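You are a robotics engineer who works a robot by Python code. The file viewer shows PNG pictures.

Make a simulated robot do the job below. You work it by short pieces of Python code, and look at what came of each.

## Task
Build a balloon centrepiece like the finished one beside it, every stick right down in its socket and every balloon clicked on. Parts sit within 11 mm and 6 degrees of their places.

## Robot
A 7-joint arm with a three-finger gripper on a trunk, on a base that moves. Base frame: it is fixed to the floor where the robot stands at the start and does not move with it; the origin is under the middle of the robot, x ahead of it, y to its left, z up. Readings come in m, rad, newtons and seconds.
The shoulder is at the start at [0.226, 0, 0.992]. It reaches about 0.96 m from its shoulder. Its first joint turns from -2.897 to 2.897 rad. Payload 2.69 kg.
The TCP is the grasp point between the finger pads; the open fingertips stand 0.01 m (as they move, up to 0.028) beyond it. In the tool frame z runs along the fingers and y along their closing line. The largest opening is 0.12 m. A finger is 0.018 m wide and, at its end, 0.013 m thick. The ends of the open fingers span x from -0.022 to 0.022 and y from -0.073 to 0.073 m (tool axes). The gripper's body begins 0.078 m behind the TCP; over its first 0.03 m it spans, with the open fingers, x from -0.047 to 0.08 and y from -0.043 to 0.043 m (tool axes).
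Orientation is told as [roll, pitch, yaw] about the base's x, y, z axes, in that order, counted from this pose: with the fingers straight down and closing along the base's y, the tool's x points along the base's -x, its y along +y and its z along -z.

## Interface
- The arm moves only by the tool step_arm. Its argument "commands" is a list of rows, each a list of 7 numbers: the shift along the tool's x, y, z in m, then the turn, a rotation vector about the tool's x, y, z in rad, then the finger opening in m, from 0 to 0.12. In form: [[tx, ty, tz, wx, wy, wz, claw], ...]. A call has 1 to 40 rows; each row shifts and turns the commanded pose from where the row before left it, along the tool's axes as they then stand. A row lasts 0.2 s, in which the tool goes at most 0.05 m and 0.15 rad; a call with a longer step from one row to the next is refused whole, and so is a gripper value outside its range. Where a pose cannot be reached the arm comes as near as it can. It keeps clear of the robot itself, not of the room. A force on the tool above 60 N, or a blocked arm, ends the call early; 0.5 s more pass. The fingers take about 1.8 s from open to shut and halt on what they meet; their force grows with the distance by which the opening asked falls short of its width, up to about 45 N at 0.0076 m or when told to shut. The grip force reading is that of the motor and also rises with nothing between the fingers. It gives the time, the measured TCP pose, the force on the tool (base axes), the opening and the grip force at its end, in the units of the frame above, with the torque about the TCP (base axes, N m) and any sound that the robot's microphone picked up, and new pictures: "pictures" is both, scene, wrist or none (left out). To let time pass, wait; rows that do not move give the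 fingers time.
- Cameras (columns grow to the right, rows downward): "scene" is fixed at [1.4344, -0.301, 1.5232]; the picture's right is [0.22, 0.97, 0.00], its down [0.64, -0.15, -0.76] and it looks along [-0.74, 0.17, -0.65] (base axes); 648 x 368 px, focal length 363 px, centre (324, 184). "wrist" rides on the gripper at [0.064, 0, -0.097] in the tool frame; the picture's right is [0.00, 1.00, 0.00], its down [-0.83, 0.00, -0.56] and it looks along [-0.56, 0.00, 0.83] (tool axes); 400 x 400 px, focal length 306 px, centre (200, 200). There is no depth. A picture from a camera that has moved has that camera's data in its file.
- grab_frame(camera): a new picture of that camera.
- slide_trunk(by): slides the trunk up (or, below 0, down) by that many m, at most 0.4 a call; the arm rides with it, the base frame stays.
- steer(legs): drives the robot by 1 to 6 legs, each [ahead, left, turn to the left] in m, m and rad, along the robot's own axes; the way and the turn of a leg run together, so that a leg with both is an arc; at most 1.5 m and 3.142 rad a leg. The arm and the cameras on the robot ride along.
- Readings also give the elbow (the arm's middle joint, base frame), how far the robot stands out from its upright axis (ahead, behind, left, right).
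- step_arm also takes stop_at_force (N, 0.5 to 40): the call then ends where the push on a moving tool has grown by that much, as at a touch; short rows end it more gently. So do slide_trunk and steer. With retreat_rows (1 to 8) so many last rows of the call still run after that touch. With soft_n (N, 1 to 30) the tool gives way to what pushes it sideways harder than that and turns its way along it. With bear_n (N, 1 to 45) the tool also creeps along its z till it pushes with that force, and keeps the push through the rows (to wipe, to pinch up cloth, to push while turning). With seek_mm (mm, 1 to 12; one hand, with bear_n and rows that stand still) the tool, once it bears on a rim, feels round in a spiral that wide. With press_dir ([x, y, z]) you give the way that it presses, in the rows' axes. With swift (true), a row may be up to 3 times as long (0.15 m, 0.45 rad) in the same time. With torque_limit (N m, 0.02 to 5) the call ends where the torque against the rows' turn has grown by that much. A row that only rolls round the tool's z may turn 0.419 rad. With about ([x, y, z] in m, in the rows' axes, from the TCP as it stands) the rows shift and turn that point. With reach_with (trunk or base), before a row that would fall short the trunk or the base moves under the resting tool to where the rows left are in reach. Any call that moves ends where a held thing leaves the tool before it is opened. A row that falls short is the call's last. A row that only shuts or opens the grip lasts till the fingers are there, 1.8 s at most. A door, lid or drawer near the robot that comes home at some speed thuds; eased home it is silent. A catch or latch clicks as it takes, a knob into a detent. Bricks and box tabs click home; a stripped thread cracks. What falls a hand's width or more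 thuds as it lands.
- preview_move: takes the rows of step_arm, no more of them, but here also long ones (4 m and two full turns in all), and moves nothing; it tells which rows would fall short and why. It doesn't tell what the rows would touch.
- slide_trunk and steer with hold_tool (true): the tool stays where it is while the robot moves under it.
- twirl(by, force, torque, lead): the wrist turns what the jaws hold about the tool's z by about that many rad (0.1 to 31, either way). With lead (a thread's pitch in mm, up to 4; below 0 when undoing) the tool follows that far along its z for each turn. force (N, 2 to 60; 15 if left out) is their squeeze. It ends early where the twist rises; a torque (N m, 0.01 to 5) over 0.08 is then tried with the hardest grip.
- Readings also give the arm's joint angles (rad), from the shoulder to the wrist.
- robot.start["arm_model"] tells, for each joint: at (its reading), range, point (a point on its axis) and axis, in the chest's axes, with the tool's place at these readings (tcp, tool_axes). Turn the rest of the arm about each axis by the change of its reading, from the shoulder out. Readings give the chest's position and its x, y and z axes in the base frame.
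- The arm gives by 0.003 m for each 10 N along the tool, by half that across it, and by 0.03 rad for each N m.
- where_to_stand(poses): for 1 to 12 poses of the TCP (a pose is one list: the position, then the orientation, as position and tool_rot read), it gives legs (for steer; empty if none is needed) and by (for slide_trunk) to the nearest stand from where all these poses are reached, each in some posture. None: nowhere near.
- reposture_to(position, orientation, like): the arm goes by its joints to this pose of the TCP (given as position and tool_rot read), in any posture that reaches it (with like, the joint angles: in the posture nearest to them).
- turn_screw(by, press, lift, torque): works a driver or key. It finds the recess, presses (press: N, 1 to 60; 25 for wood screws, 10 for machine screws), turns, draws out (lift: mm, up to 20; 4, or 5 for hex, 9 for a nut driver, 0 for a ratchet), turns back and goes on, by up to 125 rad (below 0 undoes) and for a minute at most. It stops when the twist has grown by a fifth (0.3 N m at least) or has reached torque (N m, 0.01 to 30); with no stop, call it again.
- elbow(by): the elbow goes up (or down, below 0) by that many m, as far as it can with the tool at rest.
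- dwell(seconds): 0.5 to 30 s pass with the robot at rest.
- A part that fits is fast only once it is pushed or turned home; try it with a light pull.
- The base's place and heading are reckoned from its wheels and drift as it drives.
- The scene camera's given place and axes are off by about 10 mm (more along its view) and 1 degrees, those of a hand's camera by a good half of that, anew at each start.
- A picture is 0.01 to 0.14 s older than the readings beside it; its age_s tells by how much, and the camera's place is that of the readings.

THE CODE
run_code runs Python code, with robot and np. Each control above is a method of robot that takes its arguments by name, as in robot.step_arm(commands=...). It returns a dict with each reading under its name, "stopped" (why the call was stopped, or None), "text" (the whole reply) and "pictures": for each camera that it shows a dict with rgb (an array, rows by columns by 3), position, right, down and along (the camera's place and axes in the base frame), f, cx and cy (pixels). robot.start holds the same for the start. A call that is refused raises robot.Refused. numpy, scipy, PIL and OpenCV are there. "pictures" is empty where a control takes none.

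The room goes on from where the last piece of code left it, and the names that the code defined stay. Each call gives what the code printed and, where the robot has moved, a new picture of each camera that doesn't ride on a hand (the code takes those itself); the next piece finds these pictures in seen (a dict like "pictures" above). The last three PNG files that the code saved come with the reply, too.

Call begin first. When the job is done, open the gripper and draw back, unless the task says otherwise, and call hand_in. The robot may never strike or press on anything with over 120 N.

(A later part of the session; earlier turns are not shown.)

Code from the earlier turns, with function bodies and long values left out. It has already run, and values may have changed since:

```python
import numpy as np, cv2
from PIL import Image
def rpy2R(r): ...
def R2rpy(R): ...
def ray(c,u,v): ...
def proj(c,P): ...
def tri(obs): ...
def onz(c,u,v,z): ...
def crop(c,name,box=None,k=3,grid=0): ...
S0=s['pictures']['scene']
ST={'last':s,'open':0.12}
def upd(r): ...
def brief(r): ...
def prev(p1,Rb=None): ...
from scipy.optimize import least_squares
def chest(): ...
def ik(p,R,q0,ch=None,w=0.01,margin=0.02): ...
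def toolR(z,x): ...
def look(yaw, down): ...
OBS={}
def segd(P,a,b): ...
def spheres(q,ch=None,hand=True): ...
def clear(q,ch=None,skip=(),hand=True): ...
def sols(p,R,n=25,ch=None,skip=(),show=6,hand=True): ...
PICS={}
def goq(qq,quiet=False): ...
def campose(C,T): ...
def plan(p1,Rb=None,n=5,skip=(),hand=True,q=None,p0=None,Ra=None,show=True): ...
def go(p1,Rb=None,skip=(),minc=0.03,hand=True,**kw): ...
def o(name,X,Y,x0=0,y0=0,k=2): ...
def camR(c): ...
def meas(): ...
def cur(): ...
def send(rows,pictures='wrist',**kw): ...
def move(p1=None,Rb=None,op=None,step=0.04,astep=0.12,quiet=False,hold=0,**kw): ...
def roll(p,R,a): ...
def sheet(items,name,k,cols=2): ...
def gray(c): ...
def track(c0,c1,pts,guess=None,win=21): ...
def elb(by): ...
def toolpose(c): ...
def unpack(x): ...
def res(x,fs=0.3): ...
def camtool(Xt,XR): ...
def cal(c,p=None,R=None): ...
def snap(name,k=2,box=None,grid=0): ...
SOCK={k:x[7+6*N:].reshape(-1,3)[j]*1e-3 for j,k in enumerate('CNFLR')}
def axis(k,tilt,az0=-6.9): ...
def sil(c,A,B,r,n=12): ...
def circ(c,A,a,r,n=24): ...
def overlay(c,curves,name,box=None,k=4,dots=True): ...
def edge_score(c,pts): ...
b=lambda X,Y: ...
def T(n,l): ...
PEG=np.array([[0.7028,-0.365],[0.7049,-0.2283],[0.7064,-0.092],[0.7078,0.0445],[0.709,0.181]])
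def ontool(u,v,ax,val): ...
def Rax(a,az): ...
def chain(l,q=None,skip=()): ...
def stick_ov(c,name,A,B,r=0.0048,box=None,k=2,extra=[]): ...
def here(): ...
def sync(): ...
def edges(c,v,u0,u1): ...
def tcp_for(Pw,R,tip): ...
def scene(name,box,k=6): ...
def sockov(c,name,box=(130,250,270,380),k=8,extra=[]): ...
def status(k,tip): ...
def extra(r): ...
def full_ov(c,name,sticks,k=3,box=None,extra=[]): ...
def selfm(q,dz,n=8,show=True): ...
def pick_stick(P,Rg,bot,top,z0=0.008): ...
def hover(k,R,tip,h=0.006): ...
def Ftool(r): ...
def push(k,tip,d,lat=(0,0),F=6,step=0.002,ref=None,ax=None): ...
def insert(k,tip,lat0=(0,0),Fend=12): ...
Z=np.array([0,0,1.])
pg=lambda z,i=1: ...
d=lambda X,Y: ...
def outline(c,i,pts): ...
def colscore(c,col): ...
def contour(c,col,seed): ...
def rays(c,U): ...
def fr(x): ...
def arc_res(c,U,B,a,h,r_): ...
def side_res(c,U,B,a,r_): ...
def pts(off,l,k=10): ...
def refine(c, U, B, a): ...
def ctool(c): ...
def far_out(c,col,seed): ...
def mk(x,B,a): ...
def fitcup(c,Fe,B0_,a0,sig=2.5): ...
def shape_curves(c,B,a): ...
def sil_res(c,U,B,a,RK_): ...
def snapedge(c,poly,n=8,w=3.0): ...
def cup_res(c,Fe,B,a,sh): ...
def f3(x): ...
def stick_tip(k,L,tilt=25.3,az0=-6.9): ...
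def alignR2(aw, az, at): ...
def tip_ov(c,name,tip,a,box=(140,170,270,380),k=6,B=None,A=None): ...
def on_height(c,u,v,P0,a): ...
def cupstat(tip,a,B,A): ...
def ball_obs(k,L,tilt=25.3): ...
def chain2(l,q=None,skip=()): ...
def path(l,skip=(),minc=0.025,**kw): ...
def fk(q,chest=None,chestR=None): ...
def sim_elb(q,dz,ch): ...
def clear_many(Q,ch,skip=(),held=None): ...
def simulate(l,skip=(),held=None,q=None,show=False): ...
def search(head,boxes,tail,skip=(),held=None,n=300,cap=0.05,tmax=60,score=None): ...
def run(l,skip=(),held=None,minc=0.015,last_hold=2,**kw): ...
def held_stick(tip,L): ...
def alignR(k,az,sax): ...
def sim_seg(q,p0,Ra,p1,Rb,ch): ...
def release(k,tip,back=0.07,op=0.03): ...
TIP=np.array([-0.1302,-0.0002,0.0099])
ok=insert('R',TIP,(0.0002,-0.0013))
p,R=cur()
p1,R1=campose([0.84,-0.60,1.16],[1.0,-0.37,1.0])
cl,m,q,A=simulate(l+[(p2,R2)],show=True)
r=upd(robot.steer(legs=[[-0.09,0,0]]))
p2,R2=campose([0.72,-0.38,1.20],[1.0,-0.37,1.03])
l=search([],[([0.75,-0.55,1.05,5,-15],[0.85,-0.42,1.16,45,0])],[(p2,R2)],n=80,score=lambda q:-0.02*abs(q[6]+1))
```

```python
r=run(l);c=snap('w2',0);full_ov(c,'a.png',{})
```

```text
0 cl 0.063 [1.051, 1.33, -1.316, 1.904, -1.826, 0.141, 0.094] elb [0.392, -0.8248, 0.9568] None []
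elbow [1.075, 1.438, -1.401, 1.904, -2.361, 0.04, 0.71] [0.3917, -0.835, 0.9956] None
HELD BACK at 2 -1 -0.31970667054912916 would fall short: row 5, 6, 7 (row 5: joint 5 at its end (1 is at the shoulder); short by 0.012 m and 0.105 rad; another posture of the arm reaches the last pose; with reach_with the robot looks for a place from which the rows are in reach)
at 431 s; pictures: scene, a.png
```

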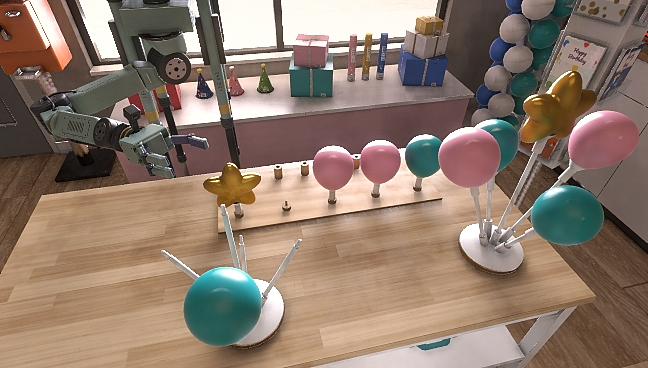

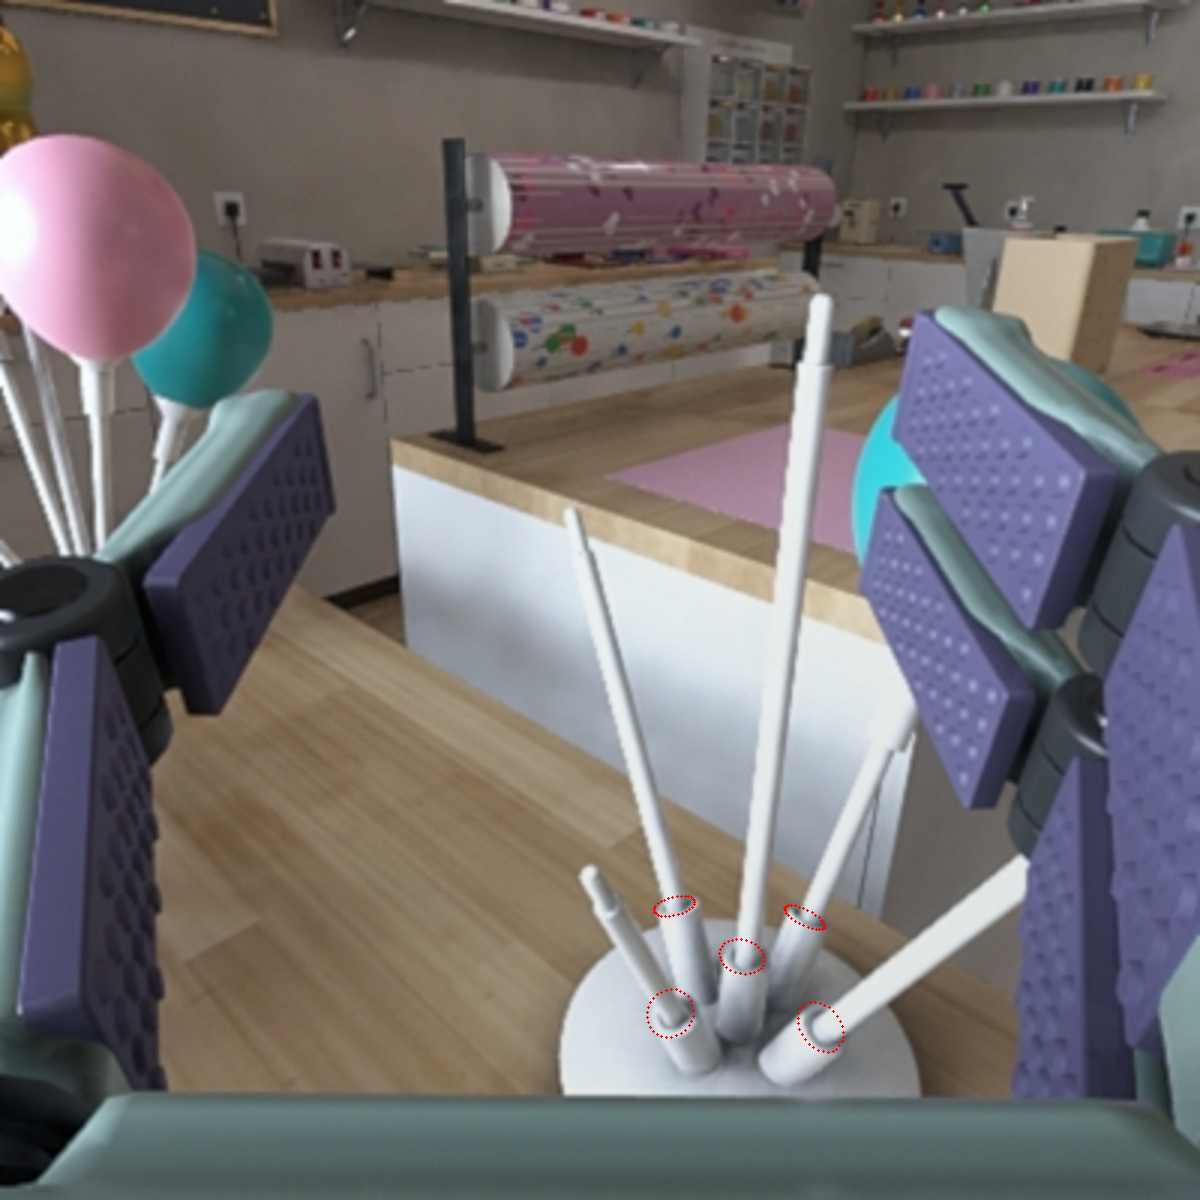

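```python
def about_wrist(R1,dw=(0,0,0)):
    p,R=cur();return (p-0.235*R[:,2]+np.array(dw)+0.235*R1[:,2],R1)
for yw,dn in((65,-10),(55,-20),(70,5)):
    print(yw,dn);simulate([about_wrist(look(yw,dn)),0.25],show=True)
```

```text
65 -10
   [ 0.76  -0.4    1.106] [ 1.1   1.74 -1.62  1.9  -2.34 -0.45  0.93] elb [ 0.38 -0.84  1.1 ] margin 0.42 (np.float64(0.10679046130995501), 'b0t')
   0.25 [ 1.06  1.99 -1.81  1.9  -1.94 -0.66  0.68] elb [ 0.38 -0.81  1.17] margin 0.18 (np.float64(0.10679046130995501), 'b0t')
55 -20
   [ 0.789 -0.429  1.146] [ 1.08  1.47 -1.43  1.9  -2.33 -0.25  0.76] elb [ 0.39 -0.84  1.01] margin 0.52 (np.float64(0.12914870145836757), 'b0t')
   0.25 [ 1.06  2.   -1.81  1.9  -1.58 -0.74  0.35] elb [ 0.38 -0.81  1.18] margin 0.17 (np.float64(0.13335269004320977), 'b0t')
70 5
   [ 0.743 -0.39   1.045] [ 1.06  1.97 -1.79  1.9  -2.43 -0.55  1.07] elb [ 0.38 -0.81  1.17] margin 0.19 (np.float64(0.04949002148056665), 'b0t')
   0.25 [ 1.06  1.99 -1.81  1.9  -2.39 -0.56  1.05] elb [ 0.38 -0.81  1.18] margin 0.17 (np.float64(0.04966383767797586), 'b0t')
at 431 s; pictures: none, as the robot has not moved
```

```python
r=run([about_wrist(look(60,-15)),0.22])
l=[about_wrist(look(30,-12),(0,0,0.02)),0.1,(p2,R2)]
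cl,m,q,A=simulate(l,show=True)
if cl>0.03 and m>0.08:
    r=run(l);c=snap('w3',0);full_ov(c,'a.png',{})
```

```text
0 cl 0.119 [1.093, 1.62, -1.506, 1.897, -2.354, -0.337, 0.89] elb [0.3855, -0.8384, 1.0435] None []
elbow [1.009, 2.15, -1.936, 1.897, -1.618, -0.84, 0.494] [0.3814, -0.7804, 1.2138] None
   [ 0.862 -0.495  1.134] [ 1.09  1.98 -1.72  1.9  -0.83 -0.5  -0.39] elb [ 0.37 -0.81  1.16] margin 0.08 (np.float64(0.12512266754764395), 'b0t')
   0.1 [ 1.09  1.98 -1.72  1.9  -0.83 -0.5  -0.39] elb [ 0.37 -0.81  1.16] margin 0.19 (np.float64(0.13862057881594297), 'R')
   [ 0.82  -0.376  1.141] [ 0.7   1.97 -1.52  2.07  0.29 -1.3  -1.4 ] elb [ 0.47 -0.72  1.17] margin 0.15 (np.float64(0.11011913027119166), 'b0t')
0 cl 0.125 [1.082, 1.997, -1.749, 1.899, -0.852, -0.531, -0.347] elb [0.3761, -0.8133, 1.176] None []
elbow [1.035, 2.154, -1.892, 1.899, -0.895, -0.66, -0.155] [0.3758, -0.7853, 1.2231] None
2 cl 0.110 [0.691, 2.11, -1.625, 2.068, 0.318, -1.274, -1.251] elb [0.4519, -0.7036, 1.2177] None []
at 438 s; pictures: scene, a.png
```

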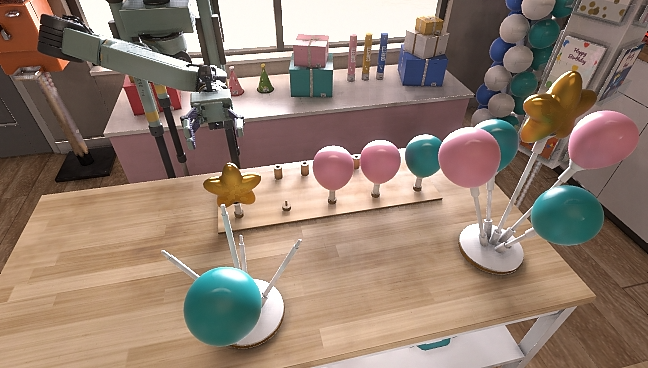

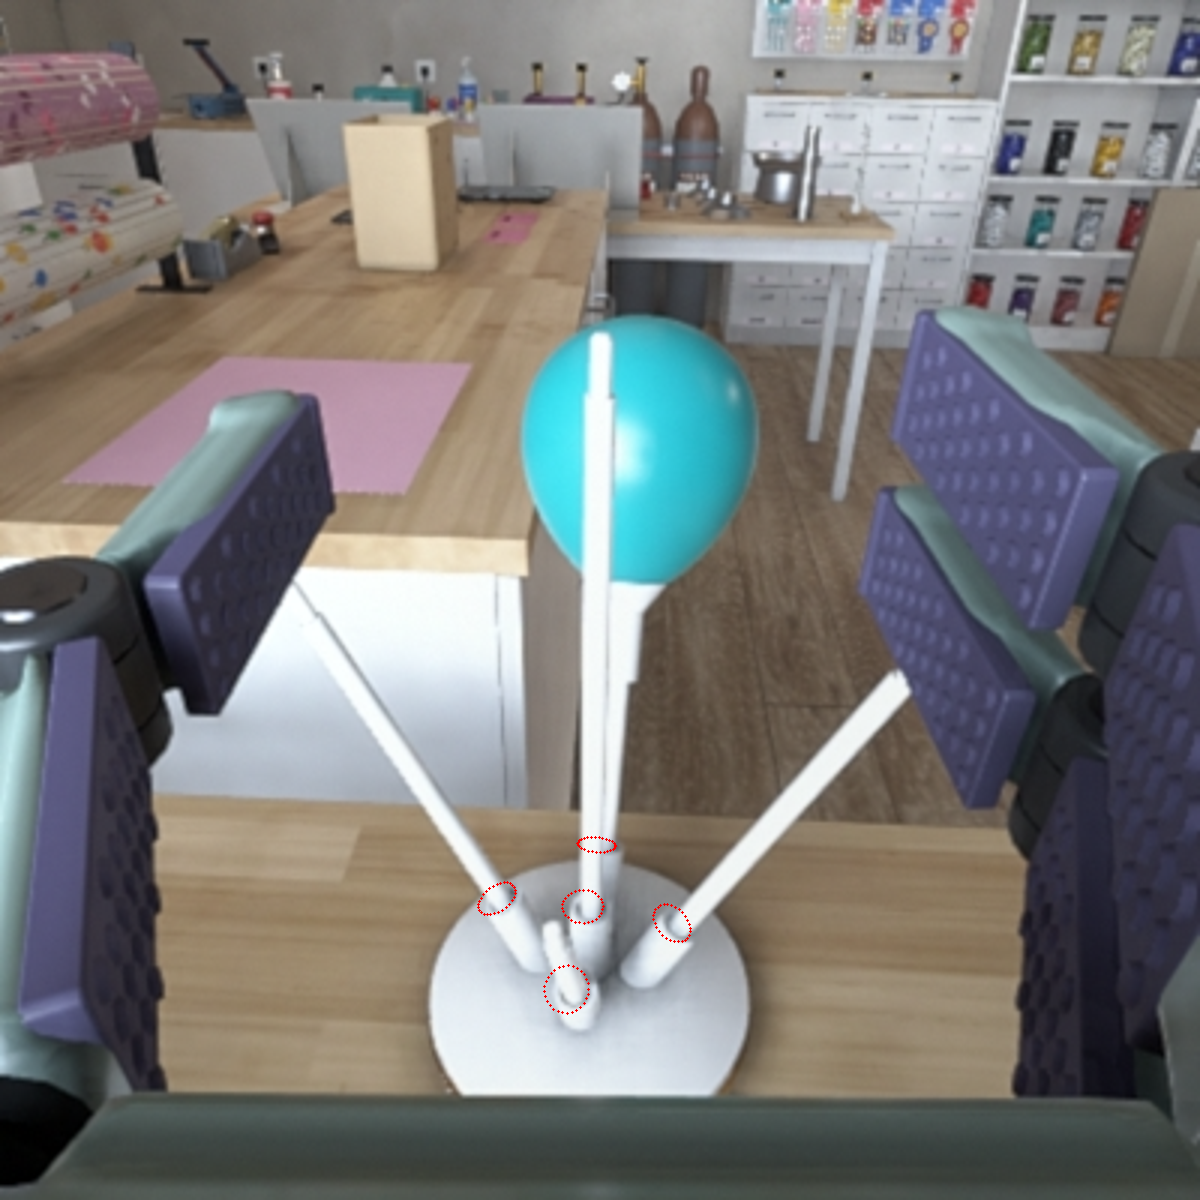

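```python
r=move(op=0.12,hold=4);c=snap('w3',0);print(c['age_s']);full_ov(c,'a.png',{},5,(70,100,330,370))
Sx=robot.grab_frame(camera='scene')['pictures']['scene']
Image.fromarray(np.hstack([crop(S0,None,(200,270,300,355),7),crop(Sx,None,(200,270,300,355),7)])).save('b.png')
```

```text
t 440.5 p [0.8188, -0.3773, 1.1416] rot [3.141, 1.52, 0.031] F [0.5, -0.6, 0.5] T [0.02, -0.04, 0.0] op 0.1201 g 0.0 
   q [0.691, 2.11, -1.625, 2.068, 0.316, -1.272, -1.25] elb [0.4519, -0.7036, 1.2177] trunk [-0.612, 0.001] stop None {}
   err mm/mrad [array([-1.1, -0.9,  0.9]), array([ 0.1, -2.8, -4.1]), array([-0.4, -0.7,  1.1])]
0.046
at 441 s; pictures: scene, a.png, b.png
```

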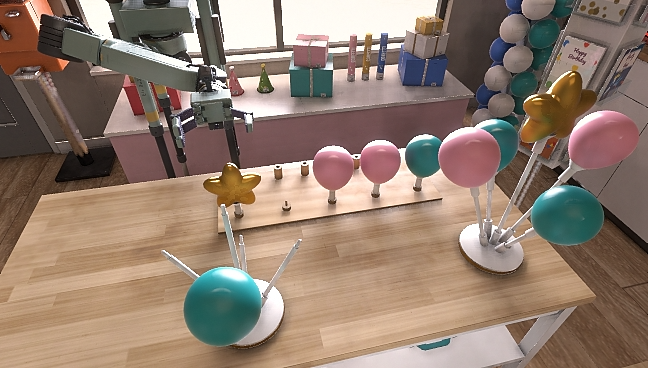

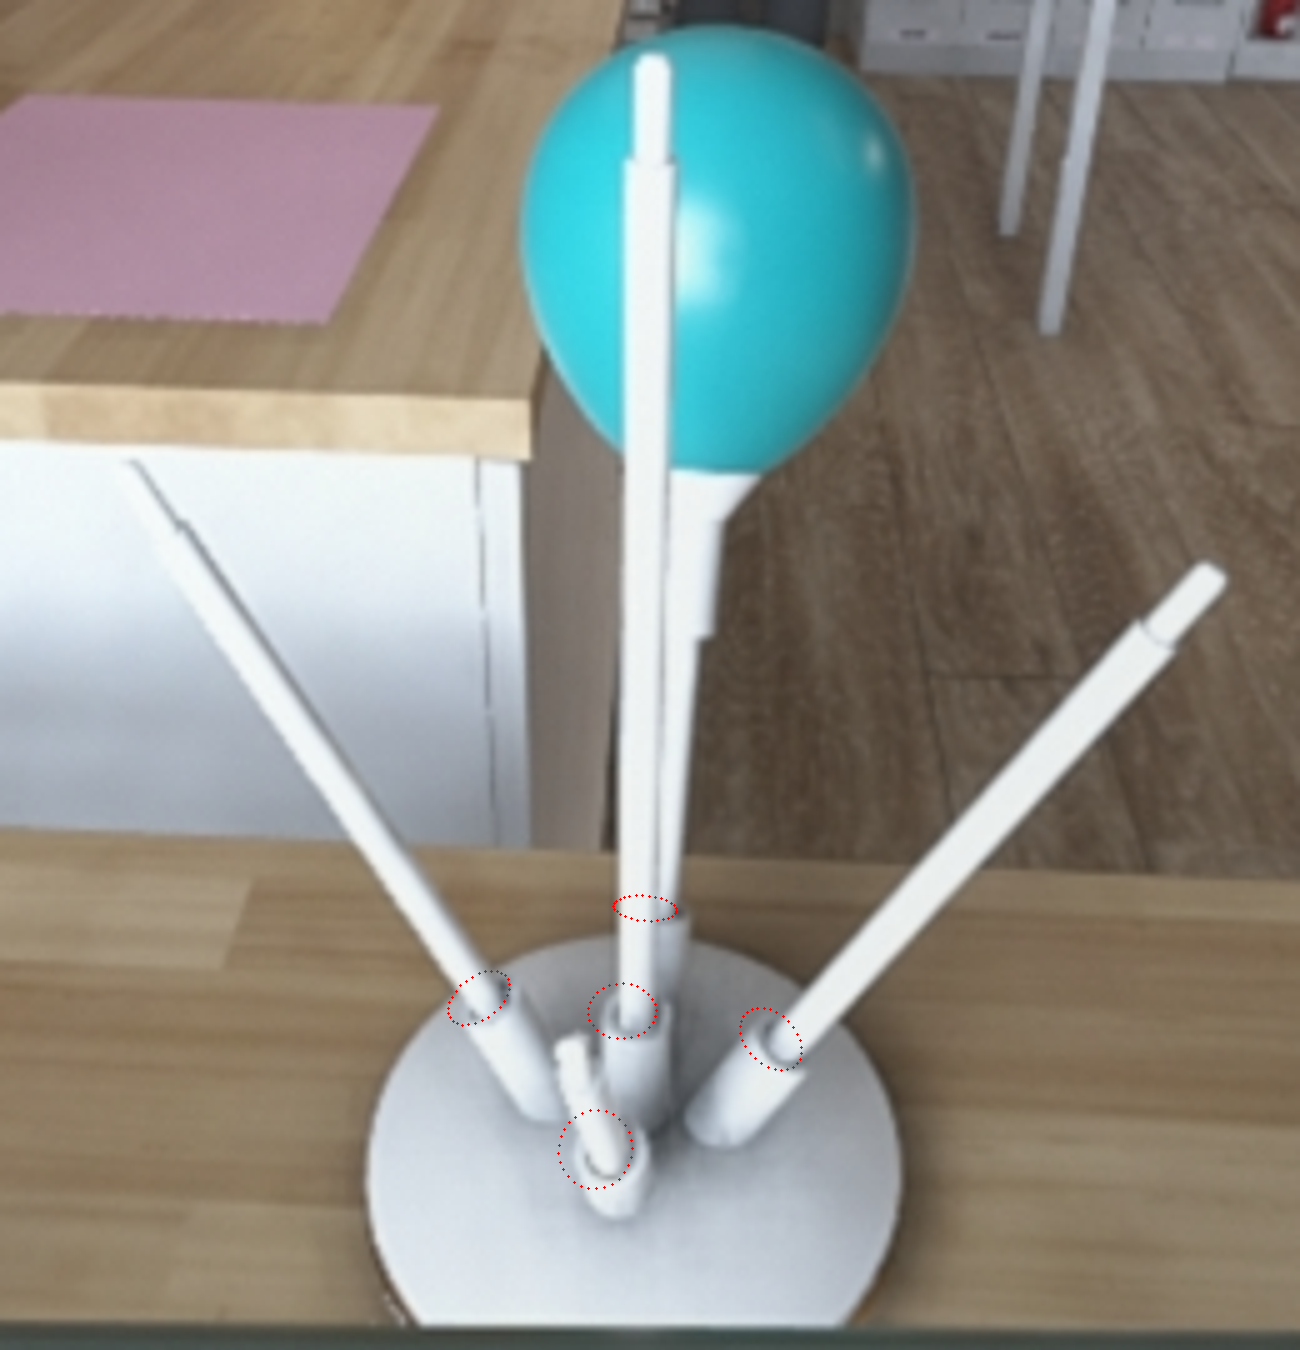

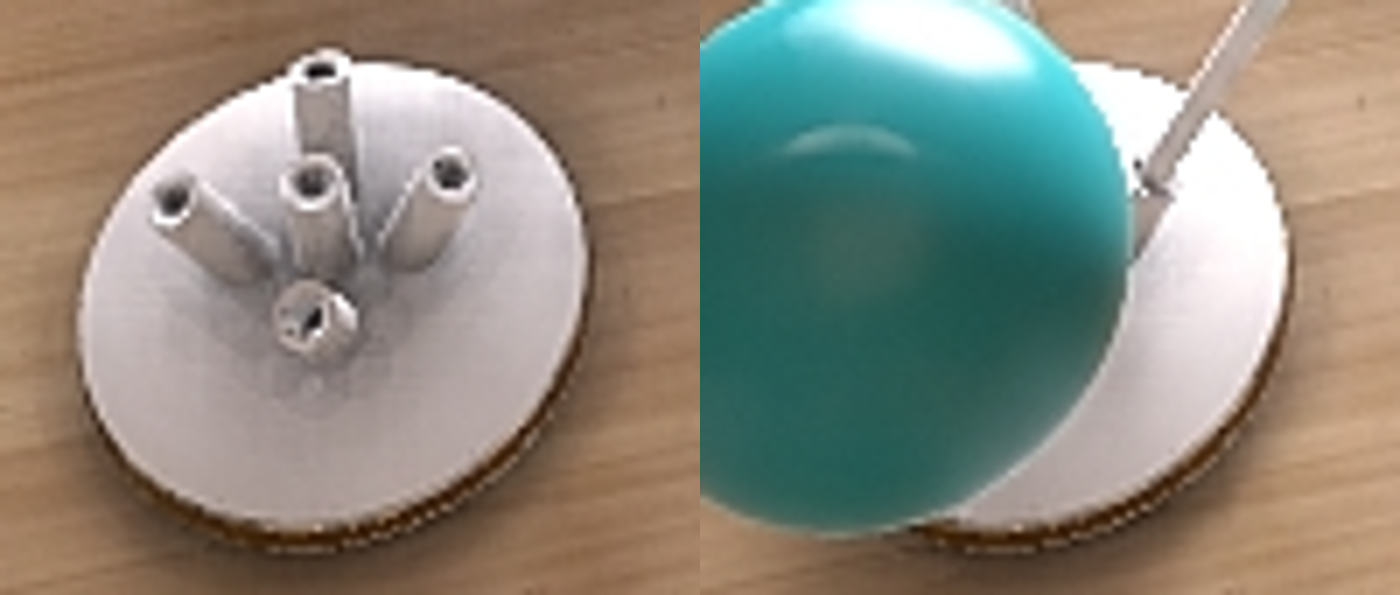

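```python
ob=[('w3',k,np.array([70+X/5,100+Y/5])) for k,(X,Y) in dict(L=(490,1003),C=(635,1016),R=(778,1046),N=(607,1155),F=(657,912)).items()]+[('w2',k,np.array([X/3,Y/3])) for k,(X,Y) in dict(L=(676,907),C=(744,960),R=(823,1031),N=(671,1018),F=(806,919)).items()]
so=least_squares(lambda x:np.concatenate([proj(PICS[n],SOCK[k]+np.r_[x,0]*1e-3)-u for n,k,u in ob]),np.zeros(2));print(so.x,so.fun.round(1))
DR=np.r_[so.x,0]*1e-3
def shift_world(d):
    global PEG
    for k in SOCK: SOCK[k]=SOCK[k]+d
    PEG=PEG+d[:2]
    for k,(a_,b_,r_) in list(OBS.items()): OBS[k]=(np.array(a_)+d,np.array(b_)+d,r_)
shift_world(DR)
PICS['w1']['position']=PICS['w1']['position']+DR
w3=lambda X,Y:o('w3',X,Y,70,100,5);w2=lambda X,Y:o('w2',X,Y,0,0,3);w1=lambda X,Y:o('w1',X,Y,0,0,3)
TIPS={'C':T('C',[w1(621,223),w2(822,297),w3(653,56)]),'L':T('L',[w1(485,425),w2(571,511),w3(126,464)]),'R':T('R',[w1(849,732),w3(1215,571)]),'N':T('N',[w1(390,767),w2(589,873),w3(571,1044)])}
for k,t in TIPS.items():
    d_=t-SOCK[k];print(k,np.linalg.norm(d_).round(4),np.degrees(np.arccos(d_[2]/np.linalg.norm(d_))).round(1),np.degrees(np.arctan2(d_[1],d_[0])).round(1))
```

```text
[-1.4057 -2.2225] [-0.8 -0.2 -1.  -0.1  0.3 -0.6 -0.6 -0.1 -0.9 -0.   0.1  1.1  0.2  0.4  0.3  0.4  0.4  0.1  0.4  0.9]
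C [ 1.003  -0.3714  1.1164] 1.1
L [ 1.0186 -0.2515  1.0157] 0.5
R [ 0.9889 -0.4924  1.0147] 0.8
N [ 0.9186 -0.361   0.9444] 1.7
C 0.2662 0.7 -147.6
L 0.1852 24.9 84.0
R 0.1865 26.1 -98.1
N 0.1078 25.1 175.2
at 441 s; pictures: none, as the robot has not moved
```

```python
move(op=0.04,quiet=True)
PEG[0]=np.array([0.7035,-0.366])+[-0.0015,-0.003]+DR[:2];print(PEG)
for yw in (0,6,12):
    Rb=look(yw,13);CUP=np.r_[PEG[0],0.8185]
    l=[([0.72,-0.30,1.10],look(10,5)),([0.615,-0.29,1.03],look(12,8)),([0.615,-0.33,0.90],look(6,12)),(CUP-0.075*Rb[:,2]+[0,0,0.008],Rb),(CUP-0.013*Rb[:,2],Rb)]
    print(yw);simulate(l,('b0','b0t'),show=True)
```

```text
[[ 0.7006 -0.3712]
 [ 0.7038 -0.2327]
 [ 0.7052 -0.0972]
 [ 0.7064  0.0383]
 [ 0.7076  0.1738]]
0
   [ 0.72 -0.3   1.1 ] [ 0.61  1.97 -1.48  2.29  0.43 -1.46 -1.38] elb [ 0.48 -0.7   1.18] margin 0.14 (np.float64(0.1539806563223398), 'C')
   [ 0.615 -0.29   1.03 ] [ 0.49  1.93 -1.57  2.56  0.41 -1.75 -1.23] elb [ 0.51 -0.67  1.16] margin 0.01 (np.float64(0.1545040275172904), 'b2')
   [ 0.615 -0.33   0.9  ] [ 0.41  1.78 -1.98  2.56  0.16 -1.89 -1.06] elb [ 0.53 -0.65  1.1 ] margin -0.01 (np.float64(0.08499448713941407), 'table')
   [ 0.628 -0.371  0.843] [ 0.43  1.71 -2.15  2.5   0.06 -1.92 -0.98] elb [ 0.53 -0.66  1.06] margin 0.02 (np.float64(0.028351693477625478), 'table')
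   [ 0.688 -0.371  0.821] [ 0.45  1.71 -2.17  2.33  0.03 -1.74 -0.98] elb [ 0.53 -0.67  1.07] margin 0.10 (np.float64(0.0064243207335916985), 'table')
6
   [ 0.72 -0.3   1.1 ] [ 0.61  1.97 -1.48  2.29  0.43 -1.46 -1.38] elb [ 0.48 -0.7   1.18] margin 0.14 (np.float64(0.1539806563223398), 'C')
   [ 0.615 -0.29   1.03 ] [ 0.49  1.93 -1.57  2.56  0.41 -1.75 -1.23] elb [ 0.51 -0.67  1.16] margin 0.01 (np.float64(0.1545040275172904), 'b2')
   [ 0.615 -0.33   0.9  ] [ 0.41  1.78 -1.98  2.56  0.16 -1.89 -1.06] elb [ 0.53 -0.65  1.1 ] margin -0.01 (np.float64(0.08499448713941407), 'table')
   [ 0.628 -0.379  0.843] [ 0.51  1.76 -2.2   2.54 -0.04 -1.79 -0.98] elb [ 0.52 -0.69  1.08] margin 0.01 (np.float64(0.02837138872585901), 'table')
   [ 0.688 -0.373  0.821] [ 0.51  1.76 -2.21  2.36 -0.05 -1.61 -0.97] elb [ 0.52 -0.69  1.08] margin 0.06 (np.float64(0.006424332315253883), 'table')
12
   [ 0.72 -0.3   1.1 ] [ 0.61  1.97 -1.48  2.29  0.43 -1.46 -1.38] elb [ 0.48 -0.7   1.18] margin 0.14 (np.float64(0.1539806563223398), 'C')
   [ 0.615 -0.29   1.03 ] [ 0.49  1.93 -1.57  2.56  0.41 -1.75 -1.23] elb [ 0.51 -0.67  1.16] margin 0.01 (np.float64(0.1545040275172904), 'b2')
   [ 0.615 -0.33   0.9  ] [ 0.41  1.78 -1.98  2.56  0.16 -1.89 -1.06] elb [ 0.53 -0.65  1.1 ] margin -0.01 (np.float64(0.08499448713941407), 'table')
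   [ 0.629 -0.386  0.843] [ 0.6   1.82 -2.25  2.57 -0.15 -1.63 -0.97] elb [ 0.5  -0.71  1.1 ] margin -0.01 (np.float64(0.028371544695847267), 'table')
   [ 0.688 -0.374  0.821] [ 0.56  1.8  -2.25  2.38 -0.14 -1.48 -0.95] elb [ 0.51 -0.71  1.09] margin 0.03 (np.float64(0.006424345271511728), 'table')
at 442 s; pictures: scene
```

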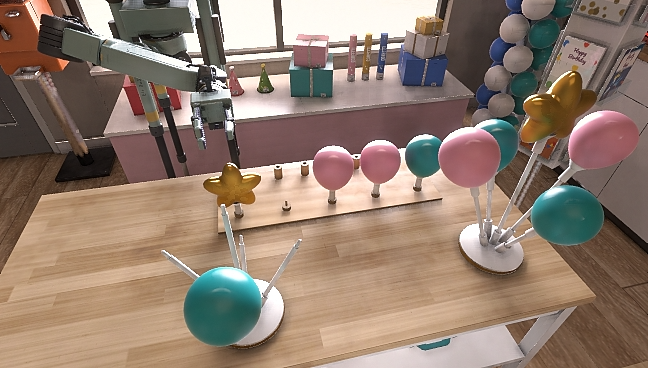

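```python
T('counter corner',[o('r4',222,238),(S0,473,95)])
T('counter foot',[o('r4',235,362),o('r5',255,385)]) if False else None
print(onz(*o('r4',235,362),0.0),onz(*o('r4',2,568),0.0))
for z in (0.3,0.4,0.45): print(z,onz(S0,105,135,z),onz(S0,473,96,z))
print(ST['last']['stands out'])
```

```text
counter corner [-0.3309  1.032   0.4953] 0.2
[-0.4164  1.1302  0.    ] [-0.4361  0.1143  0.    ]
0.3 [-0.6949 -1.1853  0.3   ] [-0.6496  1.2756  0.3   ]
0.4 [-0.5208 -1.113   0.4   ] [-0.4792  1.1467  0.4   ]
0.45 [-0.4338 -1.0769  0.45  ] [-0.394   1.0823  0.45  ]
[0.879, 0.306, 0.306, 0.306]
at 442 s; pictures: none, as the robot has not moved
```

```python
r=upd(robot.steer(legs=[[0,-0.045,0]]));print(r['robot x, y, heading'],r['stopped'],extra(r));sync()
c=snap('w4',0);full_ov(c,'a.png',{},4,(20,100,330,370))
Rb=look(8,13);CUP=np.r_[PEG[0],0.8185]
l=[([0.72,-0.32,1.10],look(12,5)),([0.625,-0.31,1.03],look(16,8)),([0.62,-0.33,0.90],look(12,12)),(CUP-0.075*Rb[:,2]+[0,0,0.008],Rb),(CUP-0.013*Rb[:,2],Rb)]
simulate(l[:-1],show=True);
```

```text
[-0.0312, -0.5711, -0.018] None []
   [ 0.72 -0.32  1.1 ] [ 0.55  1.97 -1.5   2.25  0.42 -1.44 -1.39] elb [ 0.49 -0.73  1.18] margin 0.14 (np.float64(0.10036025294983172), 'b0t')
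   [ 0.625 -0.31   1.03 ] [ 0.47  1.93 -1.59  2.51  0.38 -1.66 -1.26] elb [ 0.51 -0.71  1.16] margin 0.06 (np.float64(0.06630545977841401), 'b0t')
   [ 0.62 -0.33  0.9 ] [ 0.36  1.77 -1.96  2.49  0.13 -1.79 -1.11] elb [ 0.54 -0.68  1.09] margin 0.05 (np.float64(0.0215943282530337), 'b0')
   [ 0.628 -0.381  0.843] [ 0.43  1.71 -2.14  2.49 -0.01 -1.8  -1.03] elb [ 0.53 -0.71  1.07] margin 0.07 (np.float64(0.00972252028429095), 'b0t')
at 443 s; pictures: scene, a.png
```

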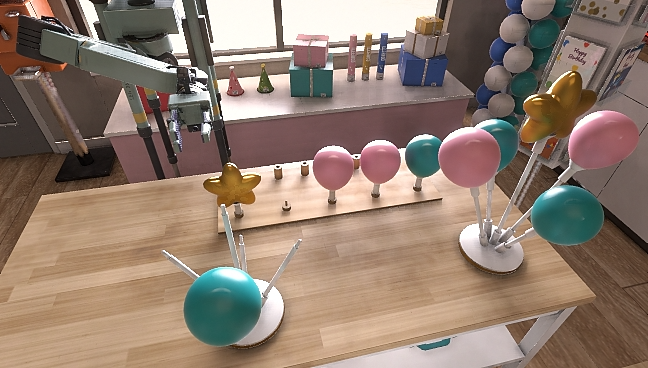

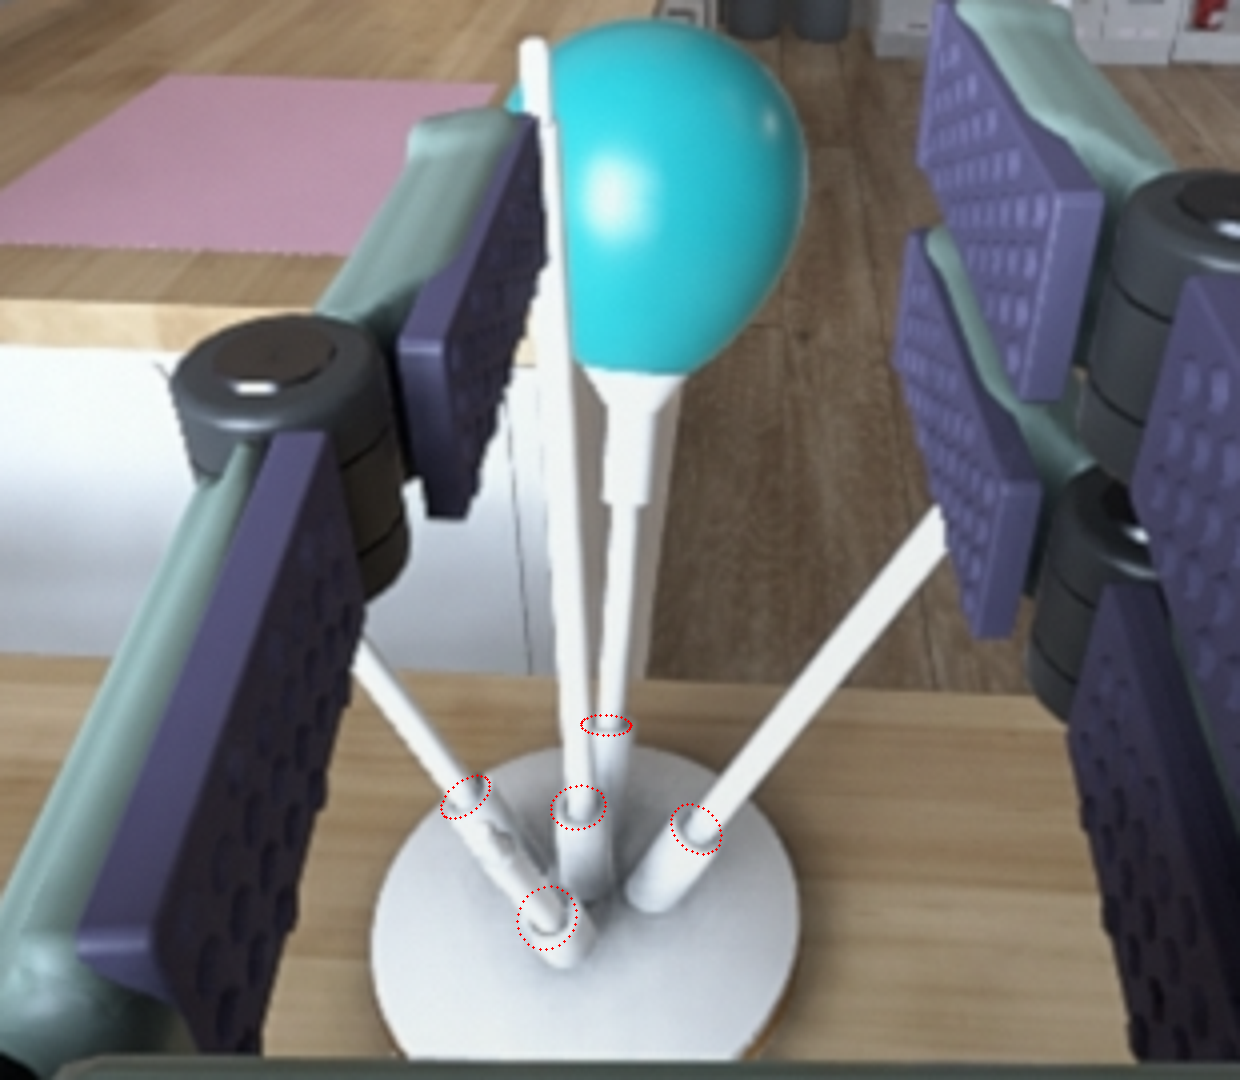

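```python
r=run(l[:2]);snap('st0',0)
if r: r=run(l[2:4],minc=0.005,stop_at_force=4)
prof=[(0.7888,0.013),(0.7992,0.013),(0.7992,0.009),(0.8335,0.009),(0.848,0.018)]
c=snap('st1',0);overlay(c,[circ(c,pg(z,0),Z,r_,40) for z,r_ in prof],'a.png',None,3);crop(PICS['st0'],'b.png',k=2);
```

```text
0 cl 0.100 [0.541, 1.855, -1.454, 2.258, 0.37, -1.487, -1.487] elb [0.5018, -0.7292, 1.1399] None []
1 cl 0.066 [0.482, 1.799, -1.548, 2.506, 0.318, -1.686, -1.381] elb [0.5163, -0.7131, 1.1161] None []
0 cl 0.022 [0.405, 1.658, -1.92, 2.494, 0.061, -1.794, -1.227] elb [0.5364, -0.6976, 1.0573] None []
1 cl 0.010 [0.478, 1.609, -2.112, 2.478, -0.084, -1.794, -1.14] elb [0.5238, -0.7241, 1.0368] None []
at 455 s; pictures: scene, a.png, b.png
```

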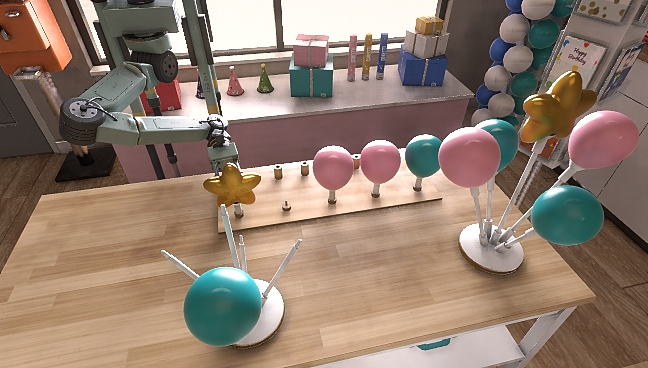

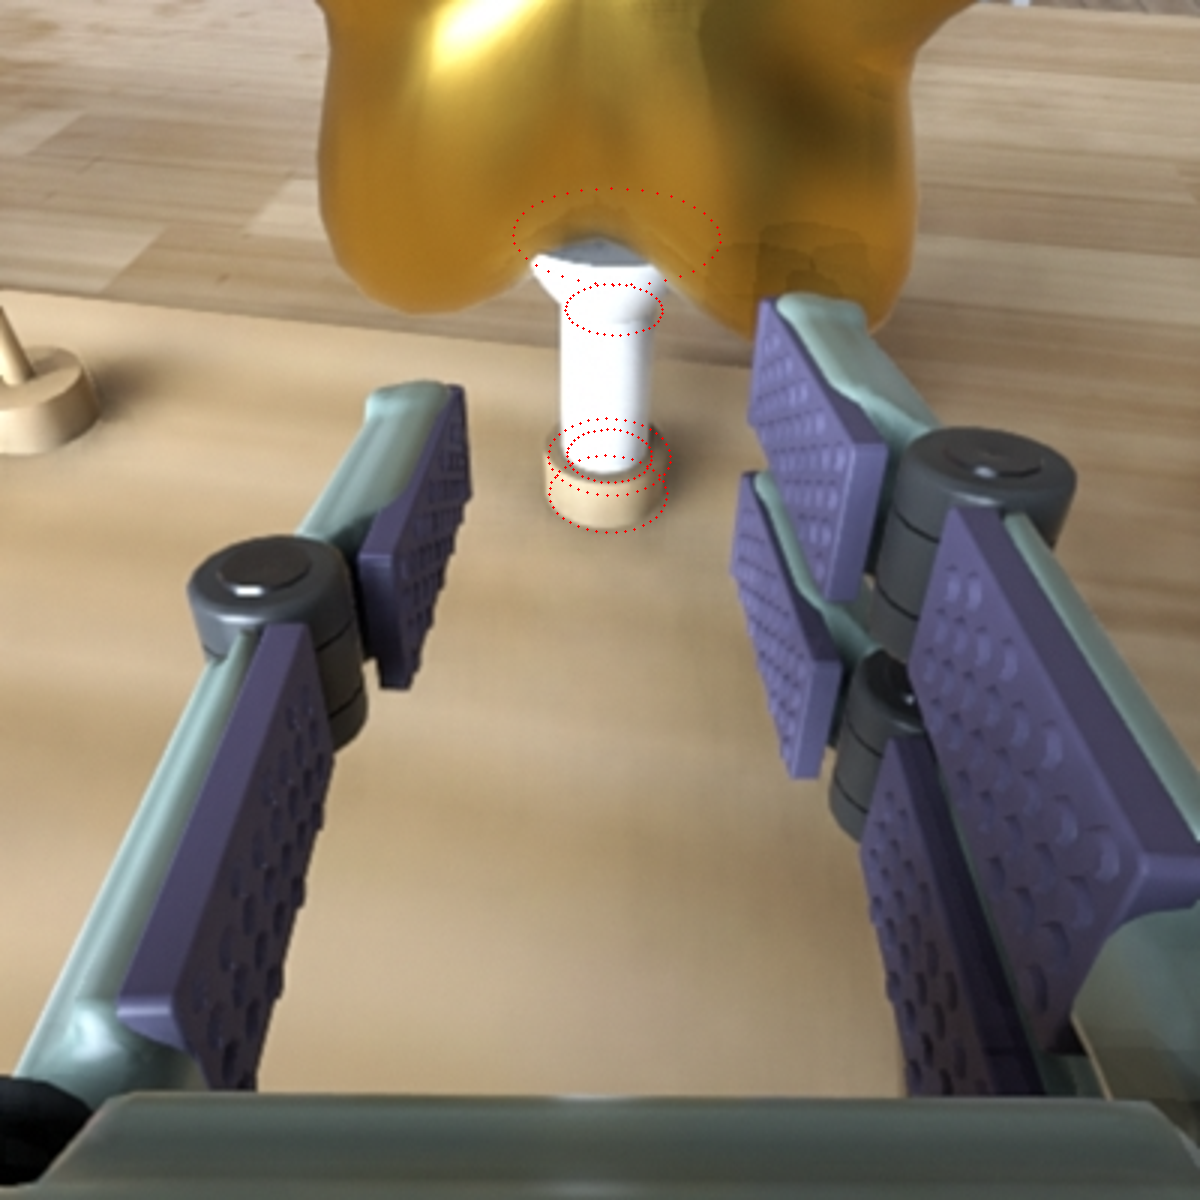

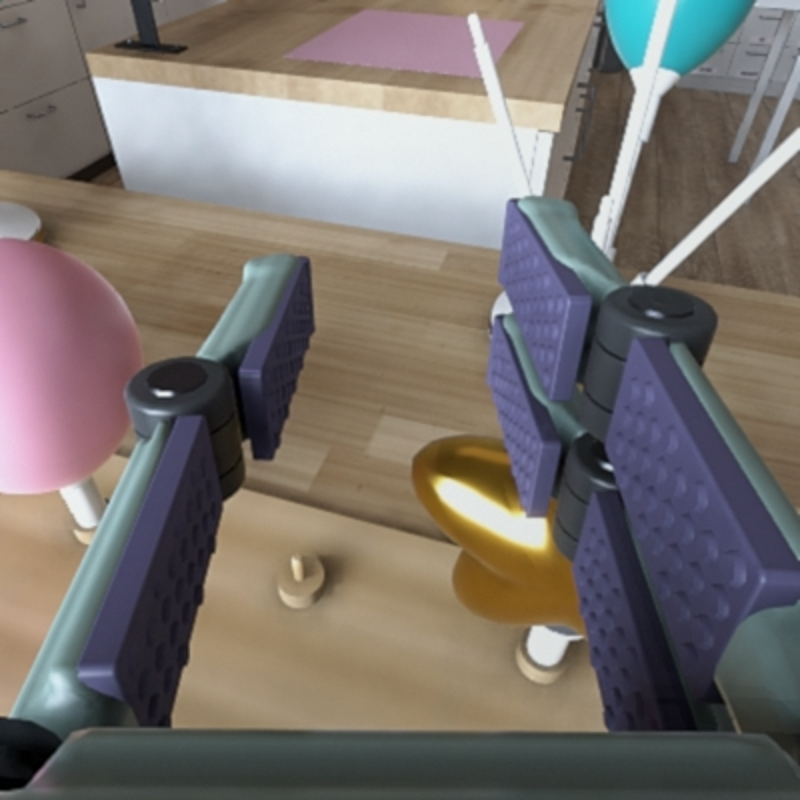

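```python
c=PICS['st1']
P0=T('peg0',[o('st1',604,447,0,0,3),o('st0',541,653)]);print(onz(c,604/3,447/3,0.7992))
PEG[0]=onz(c,604/3,447/3,0.7992)[:2]
def onx(c,u,v,x0):
    o_,d_=ray(c,u,v);return o_+d_*(x0-o_[0])/d_[0]
for X,Y in [(530,265),(505,283),(480,300),(420,313),(360,290),(322,210),(328,40),(665,280),(690,300),(710,315),(750,337),(870,330),(912,250),(912,60)]:
    Q=onx(c,X/3,Y/3,PEG[0][0]);print((X,Y),'y %.1f z %.4f'%((PEG[0][1]-Q[1])*1000,Q[2]))
crop(c,'a.png',(100,30,310,190),6)
```

```text
peg0 [ 0.6984 -0.3691  0.8024] 1.7
[ 0.7033 -0.3696  0.7992]
(530, 265) y -14.7 z 0.8393
(505, 283) y -19.6 z 0.8352
(480, 300) y -24.7 z 0.8313
(420, 313) y -37.1 z 0.8273
(360, 290) y -48.6 z 0.8310
(322, 210) y -53.0 z 0.8464
(328, 40) y -46.1 z 0.8743
(665, 280) y 10.4 z 0.8387
(690, 300) y 15.3 z 0.8352
(710, 315) y 19.3 z 0.8325
(750, 337) y 27.3 z 0.8288
(870, 330) y 48.8 z 0.8325
(912, 250) y 52.3 z 0.8482
(912, 60) y 44.7 z 0.8770
at 455 s; pictures: a.png
```

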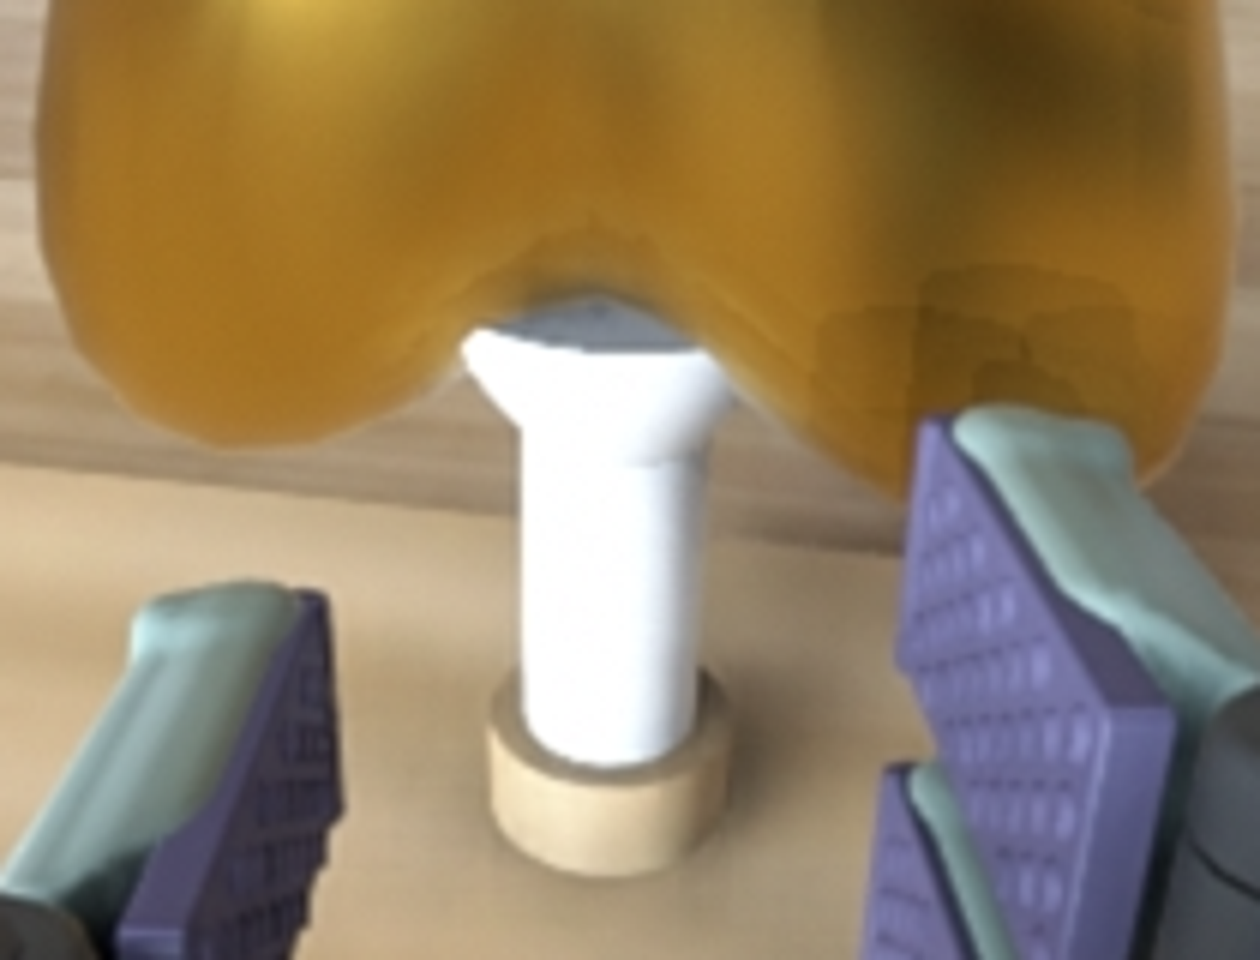

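```python
Rs=look(0,8);SC=np.r_[PEG[0],0.847]
l=[(SC-0.06*look(4,8)[:,2]+[0,0,0.0],look(4,8)),(SC-0.042*Rs[:,2],Rs),(SC,Rs),(SC+[0,0,0.1],Rs),(SC+[0.02,0,0.3],Rs)]
simulate(l,('b0','b0t'),show=True)
r=move(op=0.12,quiet=True);sync()
r=run(l[:2],('b0','b0t'),stop_at_force=3)
c=snap('st2',0);overlay(c,[circ(c,pg(z,0),Z,r_,40) for z,r_ in prof],'a.png',None,3);print(c['tR'].T@(SC-c['tp']))
```

```text
[ 0.644 -0.374  0.855] [ 0.41  1.59 -2.1   2.41 -0.11 -1.89 -1.14] elb [ 0.53 -0.7   1.03] margin 0.12 (np.float64(0.032965937388196115), 'table')
   [ 0.662 -0.37   0.853] [ 0.38  1.56 -2.06  2.33 -0.07 -1.92 -1.15] elb [ 0.54 -0.69  1.02] margin 0.09 (np.float64(0.031957389830726074), 'table')
   [ 0.703 -0.37   0.847] [ 0.4   1.57 -2.05  2.23 -0.06 -1.79 -1.15] elb [ 0.53 -0.7   1.02] margin 0.13 (np.float64(0.02611201912618591), 'table')
   [ 0.703 -0.37   0.947] [ 0.46  1.7  -1.81  2.32  0.14 -1.79 -1.26] elb [ 0.53 -0.71  1.08] margin 0.21 (np.float64(0.03855611698231734), 'table')
   [ 0.723 -0.37   1.147] [ 0.55  1.91 -1.31  2.2   0.56 -1.67 -1.55] elb [ 0.5  -0.73  1.17] margin 0.23 (np.float64(0.13860646523520906), 'table')
0 cl 0.033 [0.414, 1.587, -2.096, 2.405, -0.112, -1.885, -1.141] elb [0.5347, -0.7011, 1.0275] None []
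1 cl 0.032 [0.384, 1.557, -2.065, 2.328, -0.075, -1.913, -1.148] elb [0.5373, -0.6911, 1.0171] None []
[ 0.0022 -0.0026  0.0406]
at 459 s; pictures: scene, a.png
```

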